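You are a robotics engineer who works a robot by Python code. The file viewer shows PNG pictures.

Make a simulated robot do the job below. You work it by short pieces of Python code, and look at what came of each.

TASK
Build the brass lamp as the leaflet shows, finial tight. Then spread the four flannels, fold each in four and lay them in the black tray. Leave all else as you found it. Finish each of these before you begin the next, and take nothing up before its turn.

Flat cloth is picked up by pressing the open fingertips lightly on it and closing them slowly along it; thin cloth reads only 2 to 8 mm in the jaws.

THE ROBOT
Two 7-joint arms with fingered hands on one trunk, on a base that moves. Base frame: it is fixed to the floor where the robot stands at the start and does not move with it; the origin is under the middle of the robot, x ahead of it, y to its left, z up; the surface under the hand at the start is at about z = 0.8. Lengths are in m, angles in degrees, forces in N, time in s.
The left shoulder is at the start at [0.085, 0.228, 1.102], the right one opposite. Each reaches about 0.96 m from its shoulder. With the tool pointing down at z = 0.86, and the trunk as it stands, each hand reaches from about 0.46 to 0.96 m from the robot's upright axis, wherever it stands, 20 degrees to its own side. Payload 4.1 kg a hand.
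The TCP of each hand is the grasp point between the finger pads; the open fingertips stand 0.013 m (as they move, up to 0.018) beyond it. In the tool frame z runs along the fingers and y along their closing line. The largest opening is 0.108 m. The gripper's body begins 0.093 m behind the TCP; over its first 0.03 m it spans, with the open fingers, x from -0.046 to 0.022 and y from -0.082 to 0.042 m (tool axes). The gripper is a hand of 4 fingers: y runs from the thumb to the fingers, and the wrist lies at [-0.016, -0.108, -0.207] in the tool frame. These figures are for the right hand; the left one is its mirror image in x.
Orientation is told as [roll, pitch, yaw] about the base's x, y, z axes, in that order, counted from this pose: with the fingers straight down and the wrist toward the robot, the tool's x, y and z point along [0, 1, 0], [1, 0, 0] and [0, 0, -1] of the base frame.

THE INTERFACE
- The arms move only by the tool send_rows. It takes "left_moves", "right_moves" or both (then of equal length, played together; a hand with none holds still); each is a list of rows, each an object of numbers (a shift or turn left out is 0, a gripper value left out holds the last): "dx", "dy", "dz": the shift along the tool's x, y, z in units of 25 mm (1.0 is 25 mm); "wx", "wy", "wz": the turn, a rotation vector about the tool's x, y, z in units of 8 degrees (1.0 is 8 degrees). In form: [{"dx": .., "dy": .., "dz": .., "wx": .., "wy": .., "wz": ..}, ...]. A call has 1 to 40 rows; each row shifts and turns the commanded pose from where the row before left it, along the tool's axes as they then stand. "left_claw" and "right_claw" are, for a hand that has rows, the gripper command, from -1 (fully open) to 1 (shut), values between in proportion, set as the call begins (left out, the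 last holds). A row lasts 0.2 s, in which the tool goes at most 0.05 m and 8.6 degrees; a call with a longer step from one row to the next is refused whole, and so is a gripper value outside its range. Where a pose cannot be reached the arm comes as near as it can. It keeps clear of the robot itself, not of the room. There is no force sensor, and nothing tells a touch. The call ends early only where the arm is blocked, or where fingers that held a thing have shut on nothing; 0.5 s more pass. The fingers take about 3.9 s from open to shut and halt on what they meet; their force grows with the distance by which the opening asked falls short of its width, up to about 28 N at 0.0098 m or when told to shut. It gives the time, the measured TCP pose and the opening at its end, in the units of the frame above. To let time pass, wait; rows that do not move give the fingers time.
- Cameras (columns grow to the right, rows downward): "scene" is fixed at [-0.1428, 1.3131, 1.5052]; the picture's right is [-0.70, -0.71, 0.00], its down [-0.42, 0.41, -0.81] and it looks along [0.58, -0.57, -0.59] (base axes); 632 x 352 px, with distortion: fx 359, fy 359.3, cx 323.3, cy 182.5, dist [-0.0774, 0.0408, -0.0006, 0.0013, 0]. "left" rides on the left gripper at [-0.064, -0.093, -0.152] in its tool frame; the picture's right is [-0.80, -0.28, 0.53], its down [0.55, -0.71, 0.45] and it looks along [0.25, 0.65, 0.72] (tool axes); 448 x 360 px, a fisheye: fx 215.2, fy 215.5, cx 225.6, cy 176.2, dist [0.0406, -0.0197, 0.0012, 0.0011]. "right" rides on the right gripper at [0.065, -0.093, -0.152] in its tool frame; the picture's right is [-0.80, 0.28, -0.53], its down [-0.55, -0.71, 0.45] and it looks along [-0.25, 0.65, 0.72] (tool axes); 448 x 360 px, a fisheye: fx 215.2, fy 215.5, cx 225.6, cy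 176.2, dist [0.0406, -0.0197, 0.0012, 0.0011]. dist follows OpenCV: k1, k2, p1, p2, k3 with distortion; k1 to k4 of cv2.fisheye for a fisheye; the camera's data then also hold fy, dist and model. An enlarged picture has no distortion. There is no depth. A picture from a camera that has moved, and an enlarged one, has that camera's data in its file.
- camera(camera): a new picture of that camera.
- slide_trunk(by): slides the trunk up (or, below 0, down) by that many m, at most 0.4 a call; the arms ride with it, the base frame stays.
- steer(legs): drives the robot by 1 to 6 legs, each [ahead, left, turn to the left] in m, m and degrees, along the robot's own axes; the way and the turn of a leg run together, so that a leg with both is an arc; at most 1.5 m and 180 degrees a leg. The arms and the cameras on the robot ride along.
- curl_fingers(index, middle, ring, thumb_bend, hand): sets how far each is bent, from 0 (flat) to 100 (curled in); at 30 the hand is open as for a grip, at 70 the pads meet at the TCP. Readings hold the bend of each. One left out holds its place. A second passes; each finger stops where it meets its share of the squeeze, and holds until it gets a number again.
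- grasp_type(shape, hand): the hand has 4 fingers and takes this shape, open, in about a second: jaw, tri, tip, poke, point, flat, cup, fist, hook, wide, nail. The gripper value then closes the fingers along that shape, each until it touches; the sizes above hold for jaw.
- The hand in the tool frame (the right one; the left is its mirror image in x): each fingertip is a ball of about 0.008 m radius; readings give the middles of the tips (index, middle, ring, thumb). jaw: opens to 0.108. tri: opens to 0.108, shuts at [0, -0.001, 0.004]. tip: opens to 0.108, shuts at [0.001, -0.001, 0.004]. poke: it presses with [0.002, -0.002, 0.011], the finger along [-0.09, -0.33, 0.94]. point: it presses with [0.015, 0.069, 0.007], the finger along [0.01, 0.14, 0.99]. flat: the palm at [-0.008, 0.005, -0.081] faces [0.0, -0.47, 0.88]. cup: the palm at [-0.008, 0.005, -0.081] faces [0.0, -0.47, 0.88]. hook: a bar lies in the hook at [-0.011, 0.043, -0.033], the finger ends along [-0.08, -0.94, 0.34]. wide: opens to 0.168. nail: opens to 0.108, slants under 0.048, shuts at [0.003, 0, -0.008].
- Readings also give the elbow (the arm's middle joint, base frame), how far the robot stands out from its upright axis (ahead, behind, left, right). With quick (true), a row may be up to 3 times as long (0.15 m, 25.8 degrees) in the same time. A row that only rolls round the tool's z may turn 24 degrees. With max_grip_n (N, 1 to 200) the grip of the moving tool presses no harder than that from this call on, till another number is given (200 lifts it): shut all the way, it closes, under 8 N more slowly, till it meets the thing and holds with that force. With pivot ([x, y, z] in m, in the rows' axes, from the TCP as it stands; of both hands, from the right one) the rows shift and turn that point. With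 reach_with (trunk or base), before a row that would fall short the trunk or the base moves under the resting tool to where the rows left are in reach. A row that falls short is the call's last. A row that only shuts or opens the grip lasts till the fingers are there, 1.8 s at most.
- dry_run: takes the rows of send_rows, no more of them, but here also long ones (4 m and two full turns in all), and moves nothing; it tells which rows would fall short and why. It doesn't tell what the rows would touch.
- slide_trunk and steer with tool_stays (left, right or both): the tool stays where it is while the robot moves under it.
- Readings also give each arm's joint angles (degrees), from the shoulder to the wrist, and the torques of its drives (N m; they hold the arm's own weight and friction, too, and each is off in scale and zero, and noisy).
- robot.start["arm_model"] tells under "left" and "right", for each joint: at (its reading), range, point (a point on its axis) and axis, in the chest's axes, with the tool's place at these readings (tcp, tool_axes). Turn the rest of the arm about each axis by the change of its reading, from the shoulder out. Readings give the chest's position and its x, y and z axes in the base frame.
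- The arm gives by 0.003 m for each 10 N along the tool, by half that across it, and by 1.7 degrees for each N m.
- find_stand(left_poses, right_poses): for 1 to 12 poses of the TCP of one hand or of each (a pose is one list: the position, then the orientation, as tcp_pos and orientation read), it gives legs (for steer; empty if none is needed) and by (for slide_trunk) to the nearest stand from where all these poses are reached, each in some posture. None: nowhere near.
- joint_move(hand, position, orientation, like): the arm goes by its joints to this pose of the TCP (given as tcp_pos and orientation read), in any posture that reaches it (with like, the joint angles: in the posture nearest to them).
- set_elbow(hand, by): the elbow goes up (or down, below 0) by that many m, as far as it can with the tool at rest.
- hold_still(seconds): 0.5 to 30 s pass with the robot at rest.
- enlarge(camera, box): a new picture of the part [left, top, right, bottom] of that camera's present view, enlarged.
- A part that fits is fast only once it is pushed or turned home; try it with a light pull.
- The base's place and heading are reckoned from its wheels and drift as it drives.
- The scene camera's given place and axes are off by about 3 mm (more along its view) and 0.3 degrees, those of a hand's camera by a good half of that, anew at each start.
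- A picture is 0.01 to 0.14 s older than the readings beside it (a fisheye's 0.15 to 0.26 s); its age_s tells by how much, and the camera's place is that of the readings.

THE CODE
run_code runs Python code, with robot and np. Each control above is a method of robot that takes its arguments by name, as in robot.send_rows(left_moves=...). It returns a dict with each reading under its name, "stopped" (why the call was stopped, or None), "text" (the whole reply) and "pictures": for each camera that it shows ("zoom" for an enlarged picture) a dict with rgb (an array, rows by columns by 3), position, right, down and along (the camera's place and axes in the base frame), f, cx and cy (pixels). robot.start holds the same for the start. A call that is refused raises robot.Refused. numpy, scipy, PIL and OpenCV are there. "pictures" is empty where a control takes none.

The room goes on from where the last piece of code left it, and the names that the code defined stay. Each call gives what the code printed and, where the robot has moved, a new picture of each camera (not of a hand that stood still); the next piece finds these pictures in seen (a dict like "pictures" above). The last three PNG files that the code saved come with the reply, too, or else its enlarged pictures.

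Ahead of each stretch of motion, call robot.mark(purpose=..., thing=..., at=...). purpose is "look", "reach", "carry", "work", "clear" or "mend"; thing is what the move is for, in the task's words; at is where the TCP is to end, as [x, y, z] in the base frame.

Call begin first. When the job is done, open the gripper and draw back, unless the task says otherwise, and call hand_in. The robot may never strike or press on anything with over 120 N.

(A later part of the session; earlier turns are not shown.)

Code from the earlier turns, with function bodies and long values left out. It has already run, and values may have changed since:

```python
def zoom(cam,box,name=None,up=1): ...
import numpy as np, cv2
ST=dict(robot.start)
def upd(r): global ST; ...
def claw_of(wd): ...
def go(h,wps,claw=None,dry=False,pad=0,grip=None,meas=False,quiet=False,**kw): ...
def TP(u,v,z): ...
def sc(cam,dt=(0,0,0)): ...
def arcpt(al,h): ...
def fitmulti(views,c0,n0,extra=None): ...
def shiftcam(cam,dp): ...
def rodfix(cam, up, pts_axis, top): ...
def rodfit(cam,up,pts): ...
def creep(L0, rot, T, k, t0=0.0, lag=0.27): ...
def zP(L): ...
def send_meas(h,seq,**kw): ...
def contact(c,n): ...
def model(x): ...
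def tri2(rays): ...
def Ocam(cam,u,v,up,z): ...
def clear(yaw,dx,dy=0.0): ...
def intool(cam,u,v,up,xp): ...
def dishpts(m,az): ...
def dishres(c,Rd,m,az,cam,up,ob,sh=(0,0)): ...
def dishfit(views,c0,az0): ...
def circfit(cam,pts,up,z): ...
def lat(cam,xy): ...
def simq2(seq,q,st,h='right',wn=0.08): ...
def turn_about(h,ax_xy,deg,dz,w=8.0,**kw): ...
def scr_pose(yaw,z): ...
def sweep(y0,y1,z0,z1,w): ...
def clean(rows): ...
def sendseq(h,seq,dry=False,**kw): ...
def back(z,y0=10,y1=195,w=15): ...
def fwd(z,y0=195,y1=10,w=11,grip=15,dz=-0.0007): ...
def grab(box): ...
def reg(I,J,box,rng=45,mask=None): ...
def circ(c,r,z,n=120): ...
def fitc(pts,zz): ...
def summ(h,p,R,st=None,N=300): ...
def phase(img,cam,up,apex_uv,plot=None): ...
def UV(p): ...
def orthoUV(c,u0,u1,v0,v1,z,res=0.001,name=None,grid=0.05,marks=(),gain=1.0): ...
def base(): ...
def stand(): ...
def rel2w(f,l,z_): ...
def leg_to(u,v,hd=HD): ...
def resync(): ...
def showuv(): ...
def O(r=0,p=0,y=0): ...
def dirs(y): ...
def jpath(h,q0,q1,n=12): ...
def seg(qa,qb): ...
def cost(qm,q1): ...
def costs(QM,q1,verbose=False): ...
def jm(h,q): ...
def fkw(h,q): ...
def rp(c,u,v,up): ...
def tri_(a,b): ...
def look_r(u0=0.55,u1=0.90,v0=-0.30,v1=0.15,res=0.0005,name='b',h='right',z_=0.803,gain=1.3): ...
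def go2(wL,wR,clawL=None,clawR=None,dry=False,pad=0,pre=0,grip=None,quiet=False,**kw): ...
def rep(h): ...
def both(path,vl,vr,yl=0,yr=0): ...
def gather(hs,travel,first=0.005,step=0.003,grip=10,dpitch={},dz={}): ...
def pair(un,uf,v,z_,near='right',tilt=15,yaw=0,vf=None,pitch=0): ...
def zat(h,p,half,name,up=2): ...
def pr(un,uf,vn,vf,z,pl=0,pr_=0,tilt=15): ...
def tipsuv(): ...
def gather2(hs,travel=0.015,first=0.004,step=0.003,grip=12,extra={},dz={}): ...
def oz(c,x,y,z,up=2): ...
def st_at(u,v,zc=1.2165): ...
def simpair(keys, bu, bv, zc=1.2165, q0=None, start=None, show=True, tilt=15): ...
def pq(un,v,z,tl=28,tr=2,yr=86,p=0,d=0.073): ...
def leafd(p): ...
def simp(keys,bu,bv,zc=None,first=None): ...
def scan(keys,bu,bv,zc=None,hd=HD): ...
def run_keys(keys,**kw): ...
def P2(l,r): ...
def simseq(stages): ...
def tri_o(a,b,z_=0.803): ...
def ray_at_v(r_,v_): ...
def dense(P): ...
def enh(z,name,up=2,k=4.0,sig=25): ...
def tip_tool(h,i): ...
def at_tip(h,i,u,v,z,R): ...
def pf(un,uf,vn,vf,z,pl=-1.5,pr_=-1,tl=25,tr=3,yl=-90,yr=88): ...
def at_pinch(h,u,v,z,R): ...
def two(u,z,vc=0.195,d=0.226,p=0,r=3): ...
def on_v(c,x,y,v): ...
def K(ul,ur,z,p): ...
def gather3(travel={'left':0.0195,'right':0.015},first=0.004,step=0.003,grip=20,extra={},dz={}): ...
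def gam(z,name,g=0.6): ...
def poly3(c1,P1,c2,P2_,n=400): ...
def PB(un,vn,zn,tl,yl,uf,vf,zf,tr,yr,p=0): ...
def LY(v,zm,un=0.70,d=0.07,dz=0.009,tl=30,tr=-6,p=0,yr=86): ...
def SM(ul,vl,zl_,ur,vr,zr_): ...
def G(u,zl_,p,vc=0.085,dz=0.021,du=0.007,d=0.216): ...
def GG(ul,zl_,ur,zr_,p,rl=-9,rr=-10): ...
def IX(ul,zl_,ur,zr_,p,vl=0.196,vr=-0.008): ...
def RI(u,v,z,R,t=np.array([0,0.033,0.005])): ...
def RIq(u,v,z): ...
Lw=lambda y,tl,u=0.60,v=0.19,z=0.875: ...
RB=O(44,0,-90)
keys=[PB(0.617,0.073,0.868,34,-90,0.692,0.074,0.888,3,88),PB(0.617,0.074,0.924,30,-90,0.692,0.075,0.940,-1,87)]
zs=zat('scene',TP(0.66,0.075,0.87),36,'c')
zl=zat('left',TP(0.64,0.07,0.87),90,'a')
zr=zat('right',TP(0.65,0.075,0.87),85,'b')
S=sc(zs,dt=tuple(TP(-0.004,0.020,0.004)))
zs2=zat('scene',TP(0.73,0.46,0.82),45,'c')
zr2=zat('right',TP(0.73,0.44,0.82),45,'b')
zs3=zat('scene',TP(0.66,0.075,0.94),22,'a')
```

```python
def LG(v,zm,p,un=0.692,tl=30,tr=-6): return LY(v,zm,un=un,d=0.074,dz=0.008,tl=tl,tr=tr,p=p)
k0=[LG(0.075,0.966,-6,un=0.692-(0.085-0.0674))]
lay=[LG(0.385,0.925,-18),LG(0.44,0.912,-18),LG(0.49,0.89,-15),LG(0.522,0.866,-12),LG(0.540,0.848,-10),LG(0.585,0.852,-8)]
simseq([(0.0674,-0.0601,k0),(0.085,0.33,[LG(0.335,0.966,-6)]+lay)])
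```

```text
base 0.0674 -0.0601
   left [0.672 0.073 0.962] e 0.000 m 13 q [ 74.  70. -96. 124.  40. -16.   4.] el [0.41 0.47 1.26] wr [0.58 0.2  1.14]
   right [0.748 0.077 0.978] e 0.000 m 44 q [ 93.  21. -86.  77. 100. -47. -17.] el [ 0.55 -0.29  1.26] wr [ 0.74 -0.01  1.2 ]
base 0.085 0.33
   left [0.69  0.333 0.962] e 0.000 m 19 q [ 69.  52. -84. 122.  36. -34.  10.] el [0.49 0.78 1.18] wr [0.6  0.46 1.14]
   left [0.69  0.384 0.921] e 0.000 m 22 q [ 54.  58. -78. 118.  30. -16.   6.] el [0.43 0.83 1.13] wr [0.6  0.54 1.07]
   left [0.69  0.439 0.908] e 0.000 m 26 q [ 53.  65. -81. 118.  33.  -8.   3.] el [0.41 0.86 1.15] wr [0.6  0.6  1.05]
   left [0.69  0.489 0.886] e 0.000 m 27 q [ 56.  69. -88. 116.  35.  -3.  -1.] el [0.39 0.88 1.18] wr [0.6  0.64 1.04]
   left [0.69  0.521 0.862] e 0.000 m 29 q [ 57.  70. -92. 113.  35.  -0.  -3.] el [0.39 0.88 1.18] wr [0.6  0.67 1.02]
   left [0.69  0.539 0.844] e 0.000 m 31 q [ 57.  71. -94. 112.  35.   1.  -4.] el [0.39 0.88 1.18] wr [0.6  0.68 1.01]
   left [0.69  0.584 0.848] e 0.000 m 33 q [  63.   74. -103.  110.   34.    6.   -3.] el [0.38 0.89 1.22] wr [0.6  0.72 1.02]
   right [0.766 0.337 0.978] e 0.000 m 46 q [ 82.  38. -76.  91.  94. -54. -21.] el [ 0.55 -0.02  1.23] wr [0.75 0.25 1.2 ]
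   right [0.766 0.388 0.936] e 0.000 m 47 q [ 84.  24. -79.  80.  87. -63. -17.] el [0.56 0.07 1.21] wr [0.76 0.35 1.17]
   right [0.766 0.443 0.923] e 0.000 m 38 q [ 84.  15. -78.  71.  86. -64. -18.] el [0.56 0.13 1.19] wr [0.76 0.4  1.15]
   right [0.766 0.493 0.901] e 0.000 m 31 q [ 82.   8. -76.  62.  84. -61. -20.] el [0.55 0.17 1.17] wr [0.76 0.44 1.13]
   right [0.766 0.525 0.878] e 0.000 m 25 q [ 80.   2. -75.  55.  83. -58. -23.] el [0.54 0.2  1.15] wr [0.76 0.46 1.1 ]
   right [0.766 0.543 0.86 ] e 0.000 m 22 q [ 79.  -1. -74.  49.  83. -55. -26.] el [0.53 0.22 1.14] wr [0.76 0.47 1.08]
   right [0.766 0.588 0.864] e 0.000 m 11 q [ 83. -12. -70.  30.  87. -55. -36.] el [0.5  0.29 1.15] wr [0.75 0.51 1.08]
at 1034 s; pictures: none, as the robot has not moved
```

```python
zs=zoom('scene',[170,100,340,310],'c',2)
S=sc(zs,dt=tuple(TP(-0.004,0.020,0.004)))
print(zs['rgb'].shape)
pts=np.array([[x,y,z] for x in (-0.022,0.046) for y in (-0.082,0.042) for z in (-0.093,-0.123)]+[[0.016,-0.108,-0.207],[0.01,-0.056,-0.05]])
for k in (lay[-2],lay[-1]):
    p,R=k[0]; print(np.round([UV(p+R@q) for q in pts],3))
```

```text
(351, 632, 3)
[[0.624 0.632 0.898]
 [0.609 0.636 0.924]
 [0.624 0.509 0.92 ]
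 [0.609 0.514 0.945]
 [0.683 0.637 0.932]
 [0.668 0.642 0.957]
 [0.683 0.515 0.953]
 [0.668 0.52  0.979]
 [0.6   0.678 1.009]
 [0.674 0.602 0.882]]
[[0.624 0.674 0.905]
 [0.609 0.678 0.931]
 [0.624 0.552 0.922]
 [0.609 0.555 0.948]
 [0.683 0.679 0.939]
 [0.668 0.683 0.965]
 [0.683 0.556 0.956]
 [0.668 0.56  0.982]
 [0.6   0.716 1.018]
 [0.674 0.646 0.888]]
at 1034 s; pictures: c.png
```

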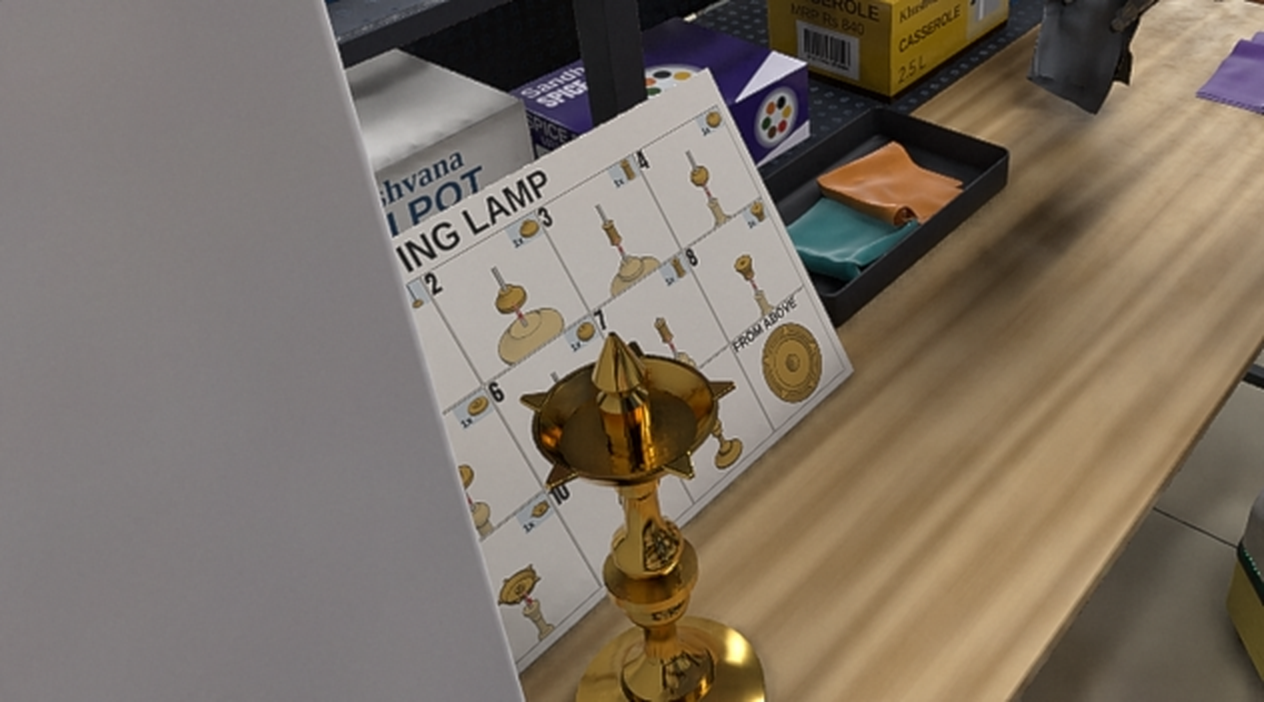

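```python
print('leaflet foot',oz(S,853,372,0.8005))
robot.mark(purpose='carry',thing='grey flannel',at=list(TP(0.692,0.335,0.96)))
run_keys(k0,v=0.02,quiet=True)
upd(robot.steer(legs=[leg_to(0.085,0.195)])); resync(); showuv()
upd(robot.steer(legs=[leg_to(0.085,0.345)],tool_stays='both')); resync(); showuv(); tipsuv()
zs=zat('scene',TP(0.73,0.42,0.87),60,'c'); gam(zs,'c',0.7)
zr=zat('right',TP(0.73,0.42,0.84),110,'b'); gam(zr,'b',0.7)
zl=zat('left',TP(0.73,0.40,0.85),110,'a'); gam(zl,'a',0.7)
```

```text
leaflet foot [0.5856 0.6691 0.8005]
t 1038.9 base [0.0853 0.1962] 10.8 chest z 1.2213
  left [0.6895 0.3305 0.9614] [ 29.8  -6.2 -90.1] w 0.0 q [ 77  70 -99 124  36 -15   9] el [0.42 0.72 1.26]
  right [0.7638 0.3341 0.977 ] [-6.1  6.2 86. ] w 0.0 q [100  22 -97  78 112 -38 -20] el [ 0.56 -0.02  1.31]
t 1043.5 base [0.0825 0.3495] 10.8 chest z 1.2211
  left [0.6888 0.3311 0.9612] [ 29.8  -6.1 -90.1] w 0.0 q [ 75  50 -90 120  31 -32  19] el [0.5  0.78 1.21]
  right [0.7625 0.3349 0.977 ] [-6.1  6.2 86.1] w 0.0 q [ 97  41 -98  93 111 -38 -27] el [0.54 0.01 1.32]
left index [0.6897 0.3265 0.9579] thumb [0.6912 0.3434 0.9567]
right index [0.7611 0.3388 0.9716] thumb [0.761  0.3237 0.9741]
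at 1043 s; pictures: scene, right, left, c.png, b.png, a.png
```

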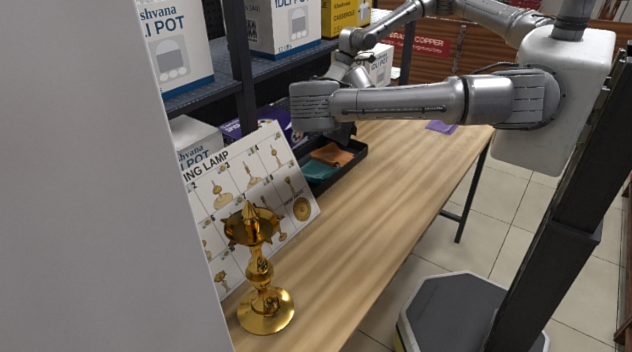

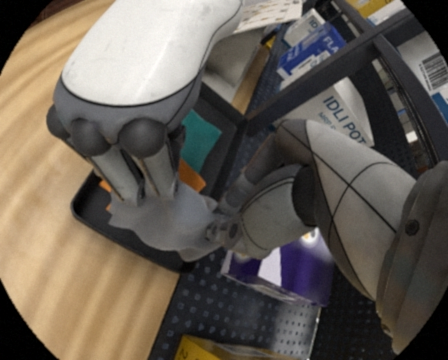

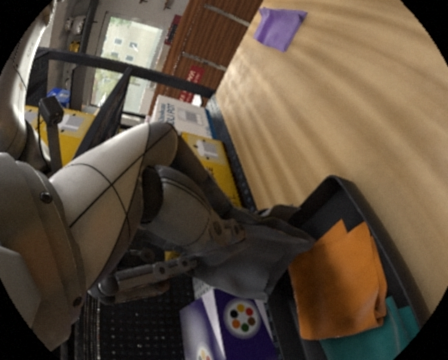

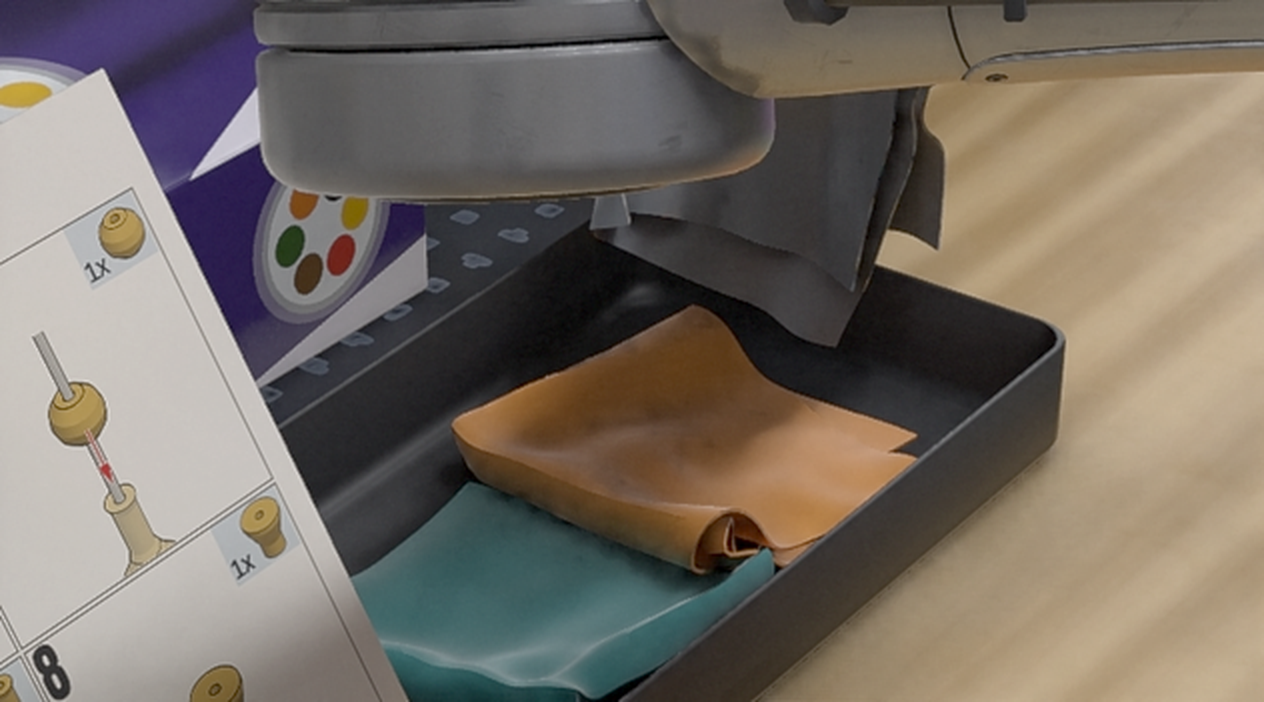

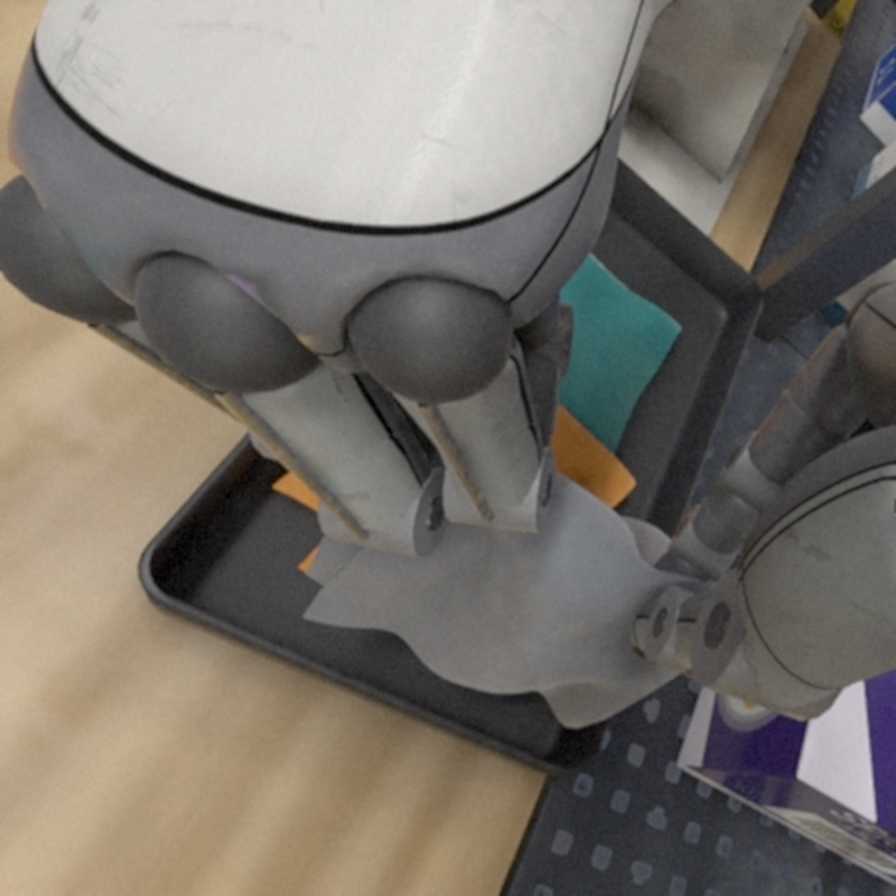

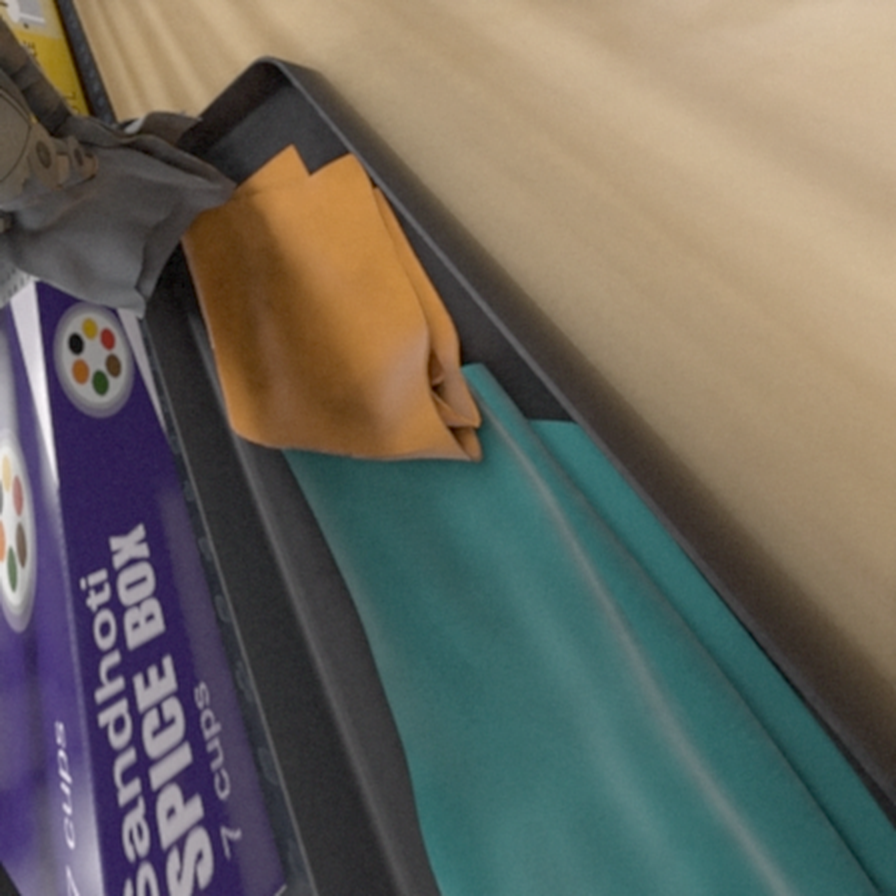

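```python
print('rim near-right',oz(zr,143,578,0.84),'far-left',oz(zr,760,278,0.84),'orange far fold corner',oz(zr,635,482,0.83),'teal far corner',oz(zr,681,328,0.825))
robot.mark(purpose='carry',thing='grey flannel',at=list(TP(0.692,0.535,0.845)))
run_keys([LG(0.385,0.925,-18,un=0.694),LG(0.445,0.908,-18,un=0.694)],v=0.014,blend=0.012,quiet=True); tipsuv()
zs=zat('scene',TP(0.73,0.44,0.85),50,'c'); gam(zs,'c',0.7)
zr=zat('right',TP(0.73,0.42,0.84),110,'b'); gam(zr,'b',0.7)
zl=zat('left',TP(0.73,0.44,0.85),90,'a'); gam(zl,'a',0.7)
```

```text
rim near-right [0.6349 0.2974 0.84  ] far-left [0.815  0.6488 0.84  ] orange far fold corner [0.7917 0.4459 0.83  ] teal far corner [0.7799 0.5708 0.825 ]
left index [0.6927 0.4397 0.9017] thumb [0.6942 0.4559 0.8971]
right index [0.7659 0.4512 0.9133] thumb [0.766  0.4369 0.9188]
at 1046 s; pictures: scene, right, left, c.png, b.png, a.png
```

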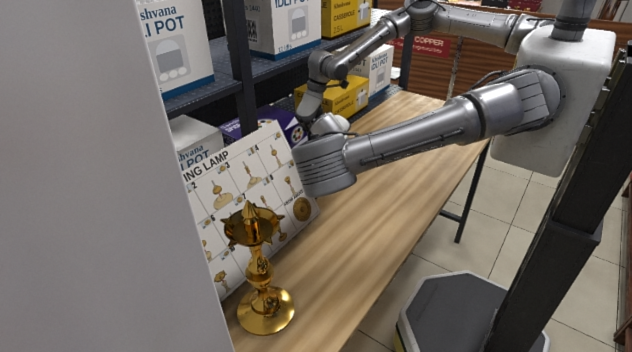

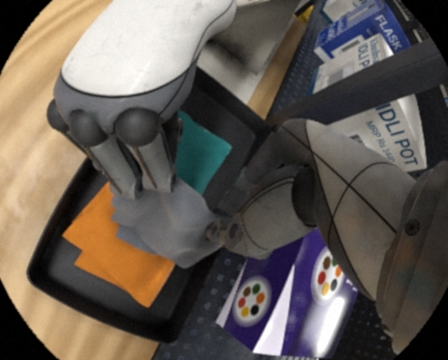

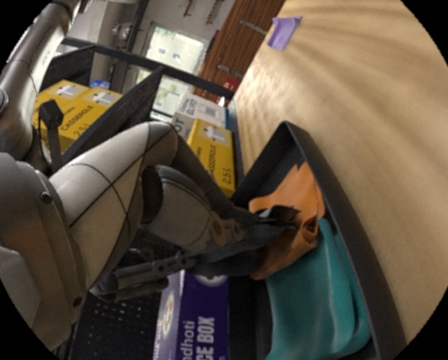

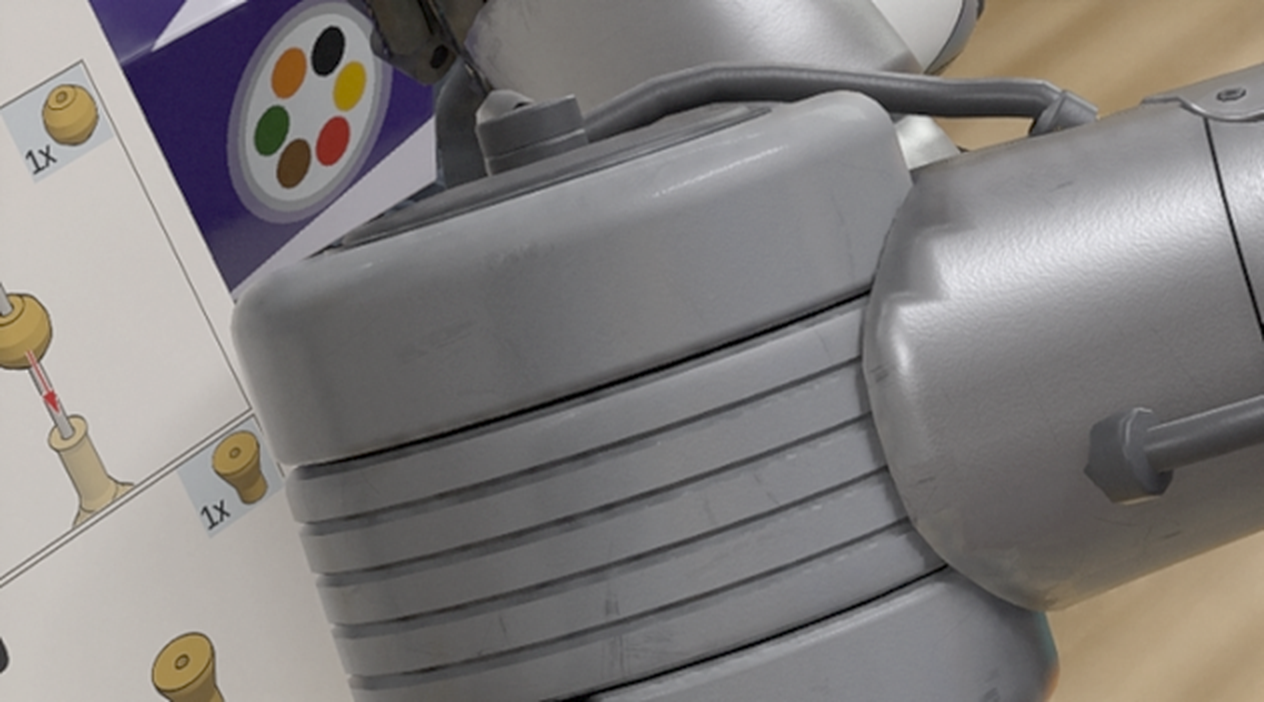

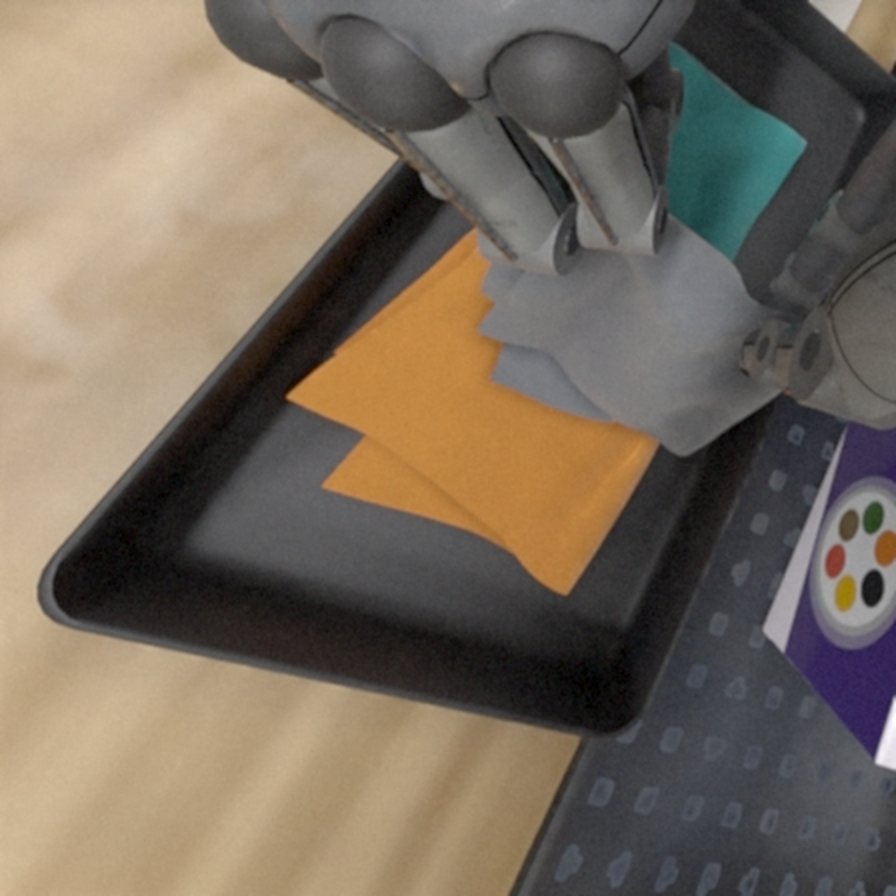

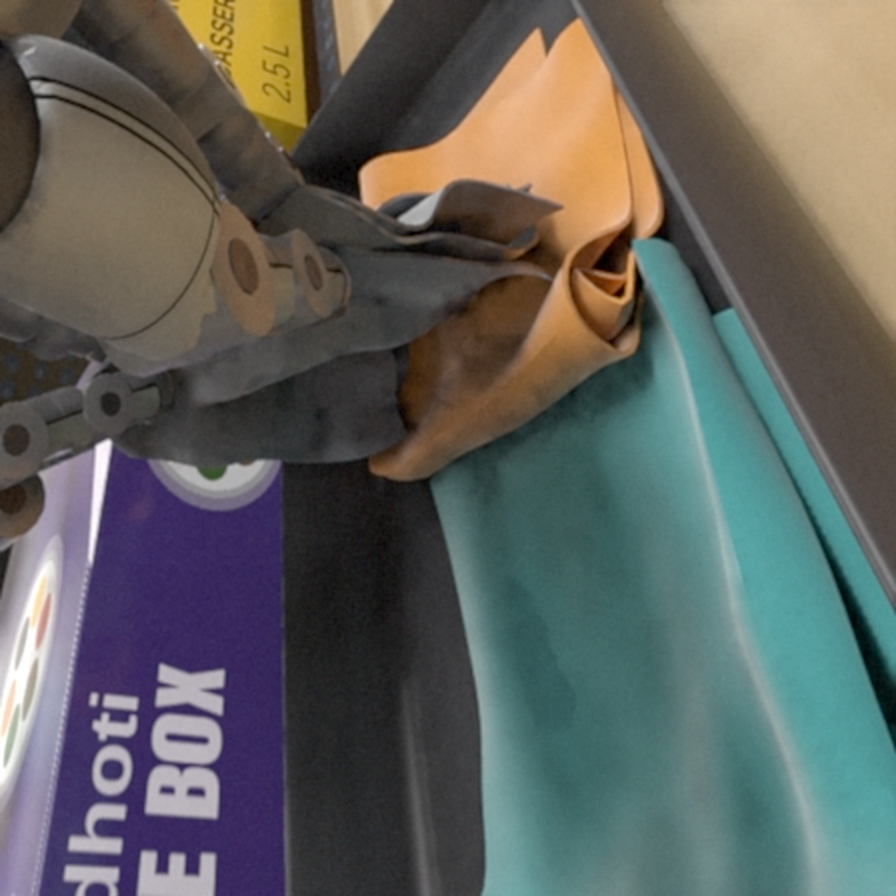

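```python
print('orange corners',oz(zr,287,398,0.815),oz(zr,322,487,0.807),oz(zr,565,595,0.83),'rim',oz(zr,42,600,0.84),oz(zr,625,735,0.84))
run_keys([LG(0.492,0.897,-16,un=0.694),LG(0.524,0.872,-13,un=0.694),LG(0.543,0.849,-10,un=0.694)],v=0.012,blend=0.01,quiet=True); tipsuv()
zs=zat('scene',TP(0.70,0.52,0.88),70,'c'); gam(zs,'c',0.7)
zr=zat('right',TP(0.73,0.48,0.83),130,'b'); gam(zr,'b',0.7)
zl=zat('left',TP(0.73,0.52,0.83),90,'a'); gam(zl,'a',0.7)
```

```text
orange corners [0.6466 0.3536 0.815 ] [0.6738 0.3287 0.807 ] [0.7734 0.3266 0.83  ] rim [0.634  0.2936 0.84  ] [0.8196 0.292  0.84  ]
left index [0.6925 0.5374 0.8413] thumb [0.694  0.5542 0.839 ]
right index [0.7667 0.55   0.8551] thumb [0.7667 0.535  0.8585]
at 1054 s; pictures: scene, right, left, c.png, b.png, a.png
```

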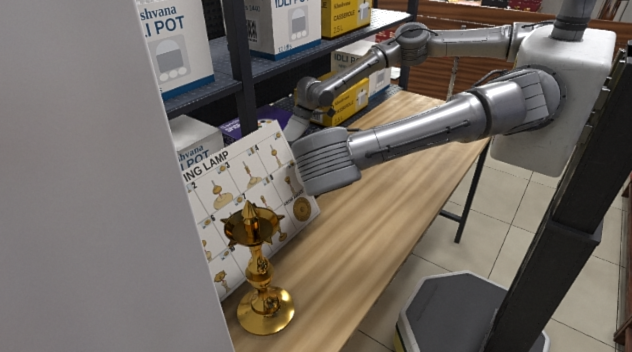

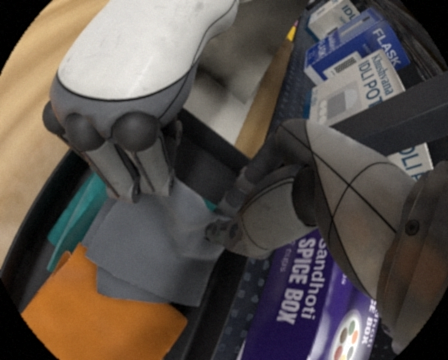

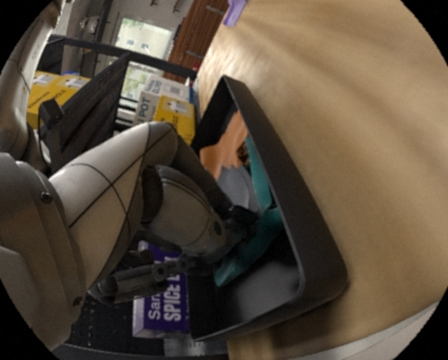

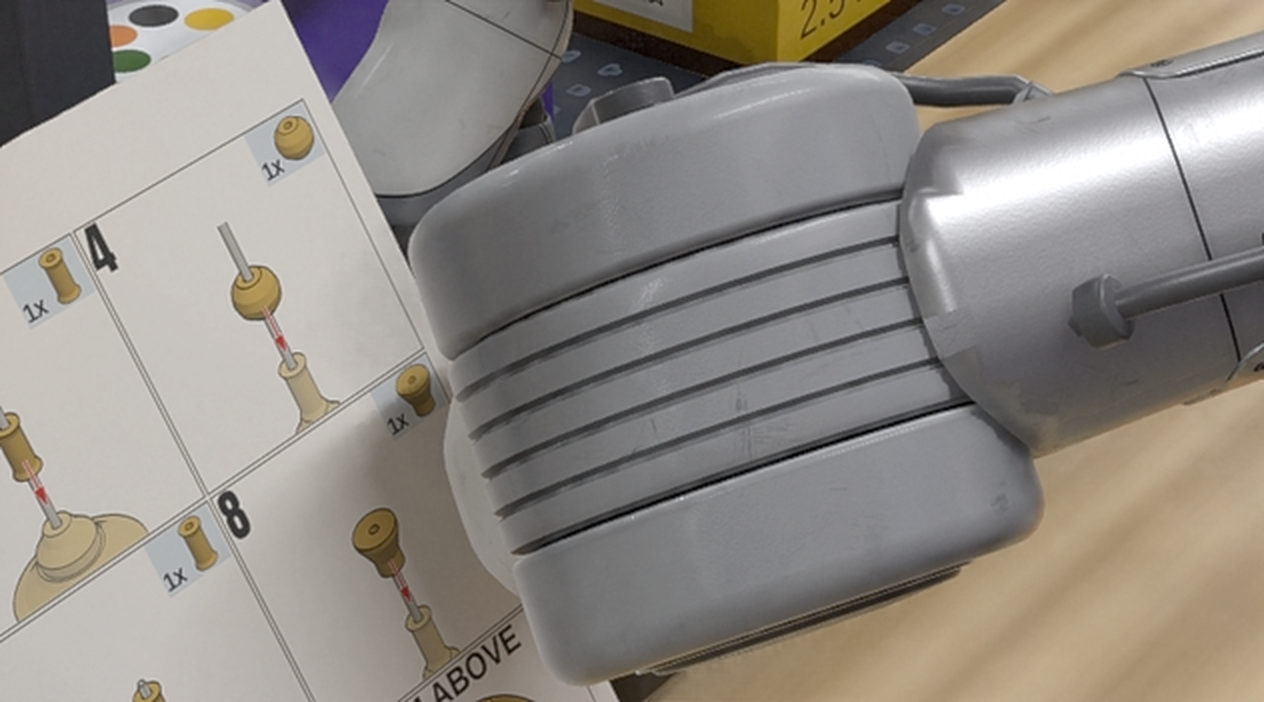

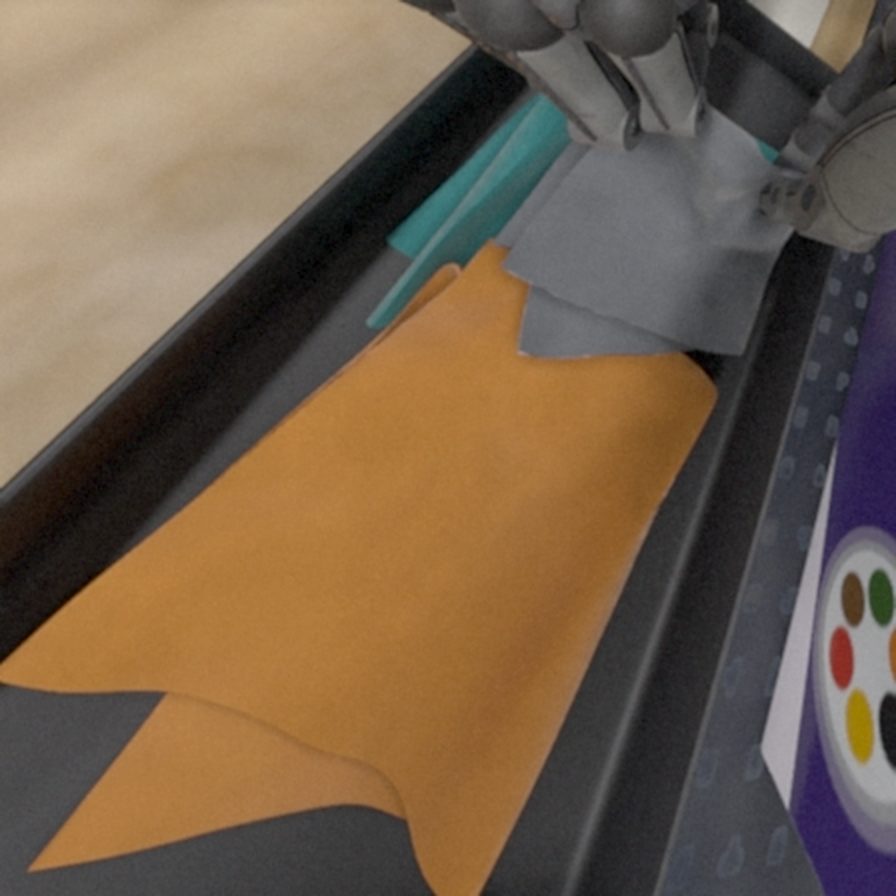

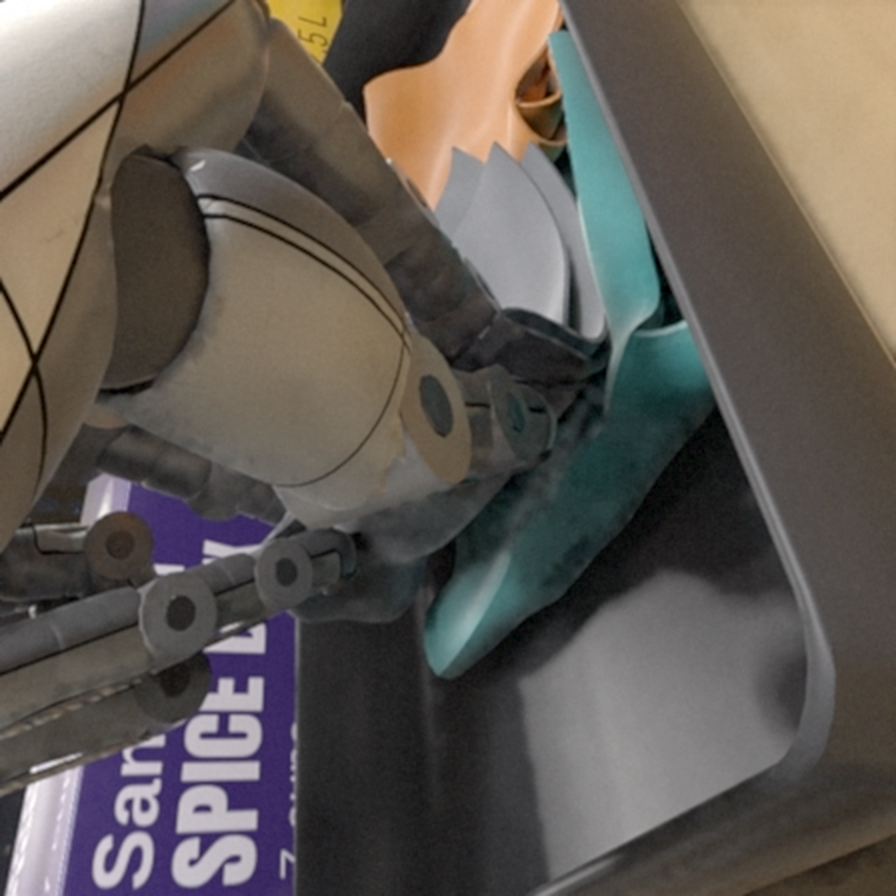

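```python
robot.mark(purpose='clear',thing='grey flannel',at=list(TP(0.68,0.53,0.93)))
run_keys([LG(0.558,0.849,-4,un=0.694)],clawL=claw_of(0.03),clawR=claw_of(0.03),v=0.004,w=2,quiet=True)
run_keys([LG(0.585,0.853,7,un=0.694),LG(0.588,0.885,7,un=0.690),LG(0.53,0.935,3,un=0.675)],v=0.013,w=4,blend=0.008,quiet=True); tipsuv()
zs=zat('scene',TP(0.70,0.50,0.85),60,'c'); gam(zs,'c',0.7)
zr=zat('right',TP(0.73,0.48,0.83),110,'b'); gam(zr,'b',0.7)
zl=zat('left',TP(0.73,0.52,0.83),90,'a'); gam(zl,'a',0.7)
```

```text
left index [0.675  0.5054 0.9246] thumb [0.6748 0.5508 0.9295]
right index [0.7491 0.5551 0.9452] thumb [0.7485 0.5086 0.9429]
at 1059 s; pictures: scene, right, left, c.png, b.png, a.png
```

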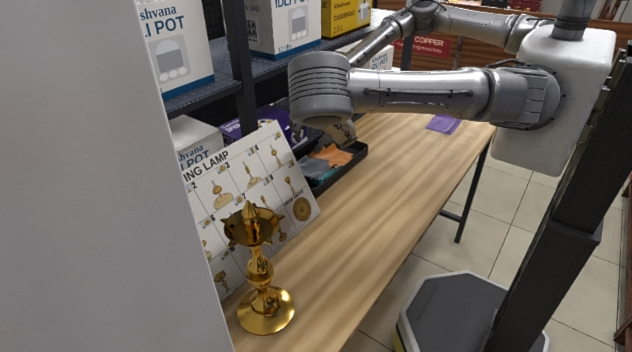

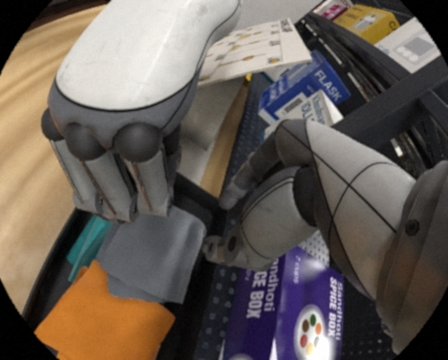

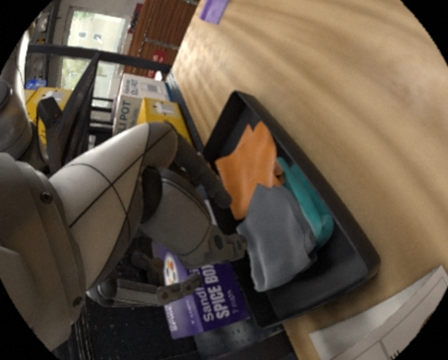

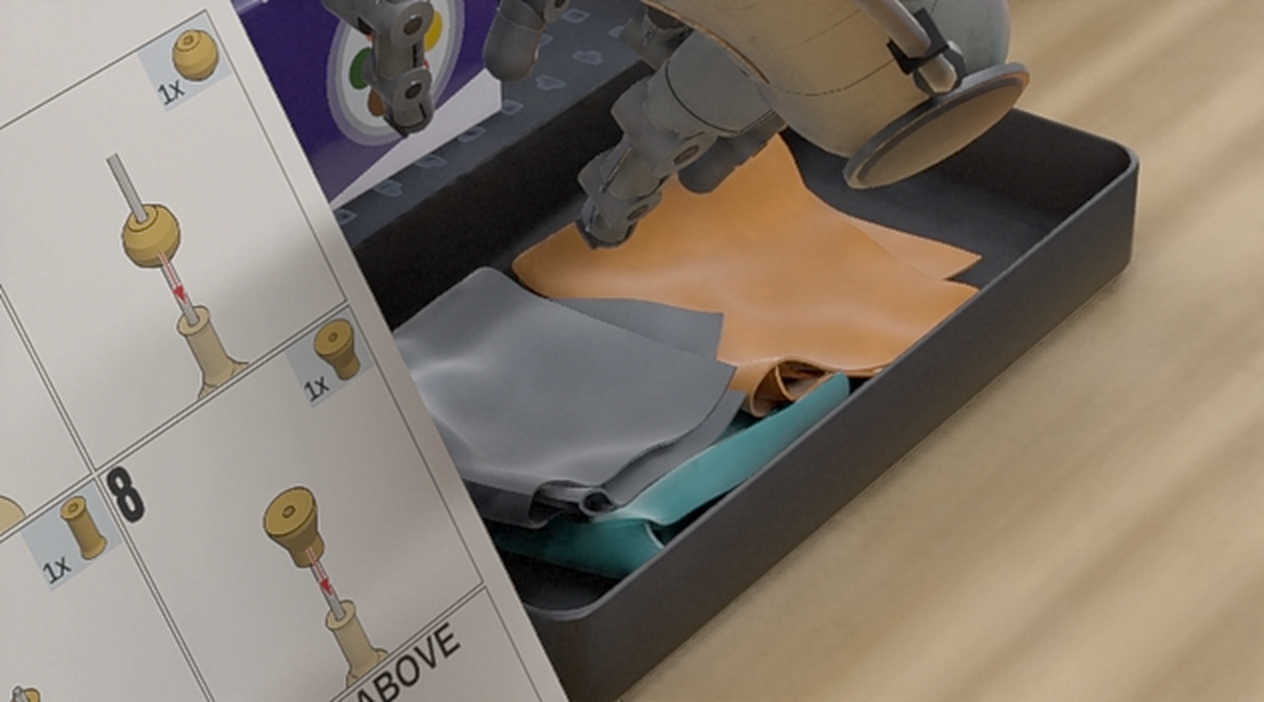

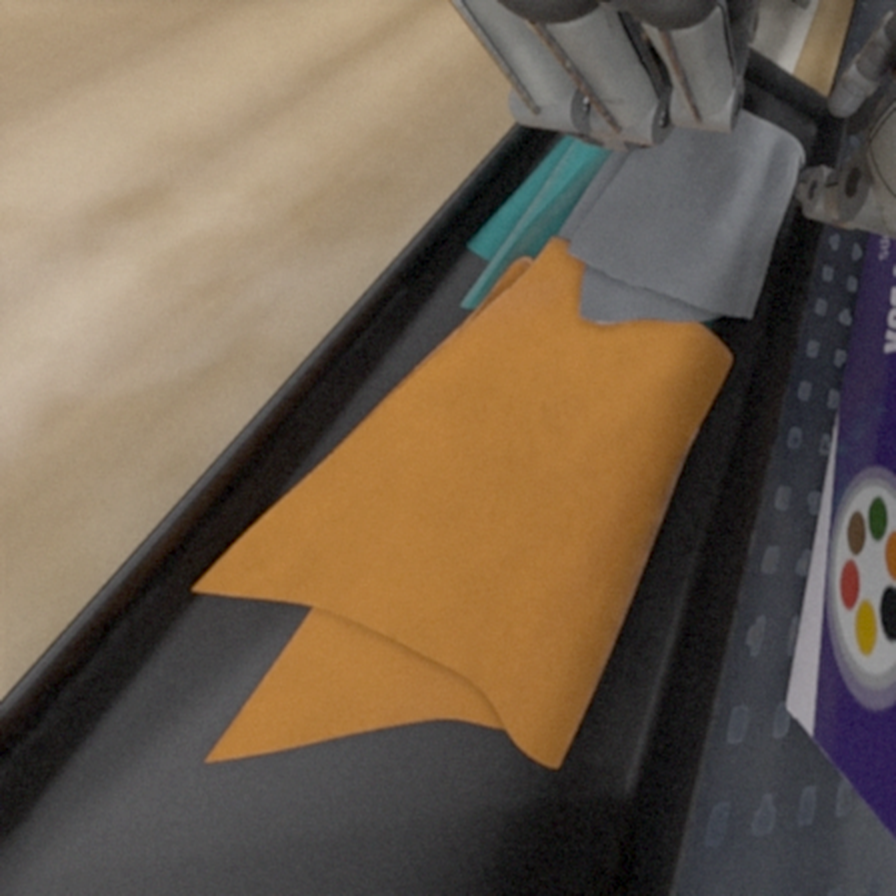

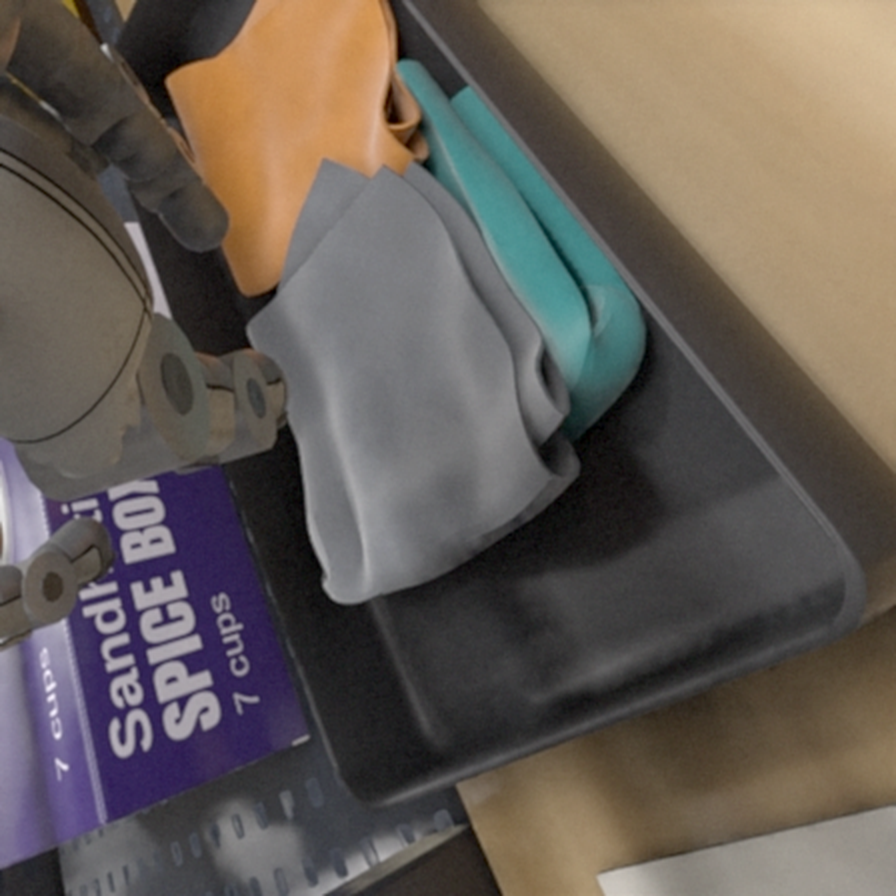

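```python
robot.mark(purpose='reach',thing='purple flannel',at=list(TP(0.545,0.0,0.93)))
upd(robot.steer(legs=[leg_to(-0.05,-0.185)])); resync(); showuv()
zs=zat('scene',TP(0.50,-0.16,0.81),36,'c'); gam(zs,'c',0.8)
zl=zat('left',TP(0.50,-0.16,0.81),70,'a'); gam(zl,'a',0.8)
look_r(0.38,0.62,-0.33,0.02,0.0004,'b','left',0.805,1.3)
```

```text
t 1062.1 base [-0.0426 -0.1791] 11.8 chest z 1.2219
  left [0.5436 0.0057 0.9305] [ 30.    3.  -89.2] w 0.0311 q [  84   72 -113  125   27  -16   14] el [0.28 0.35 1.29]
  right [0.6187 0.0107 0.948 ] [-5.9 -3.1 86.6] w 0.0279 q [ 97  20 -98  79 107 -27 -17] el [ 0.43 -0.38  1.28]
at 1062 s; pictures: scene, right, left, c.png, a.png, b.png
```

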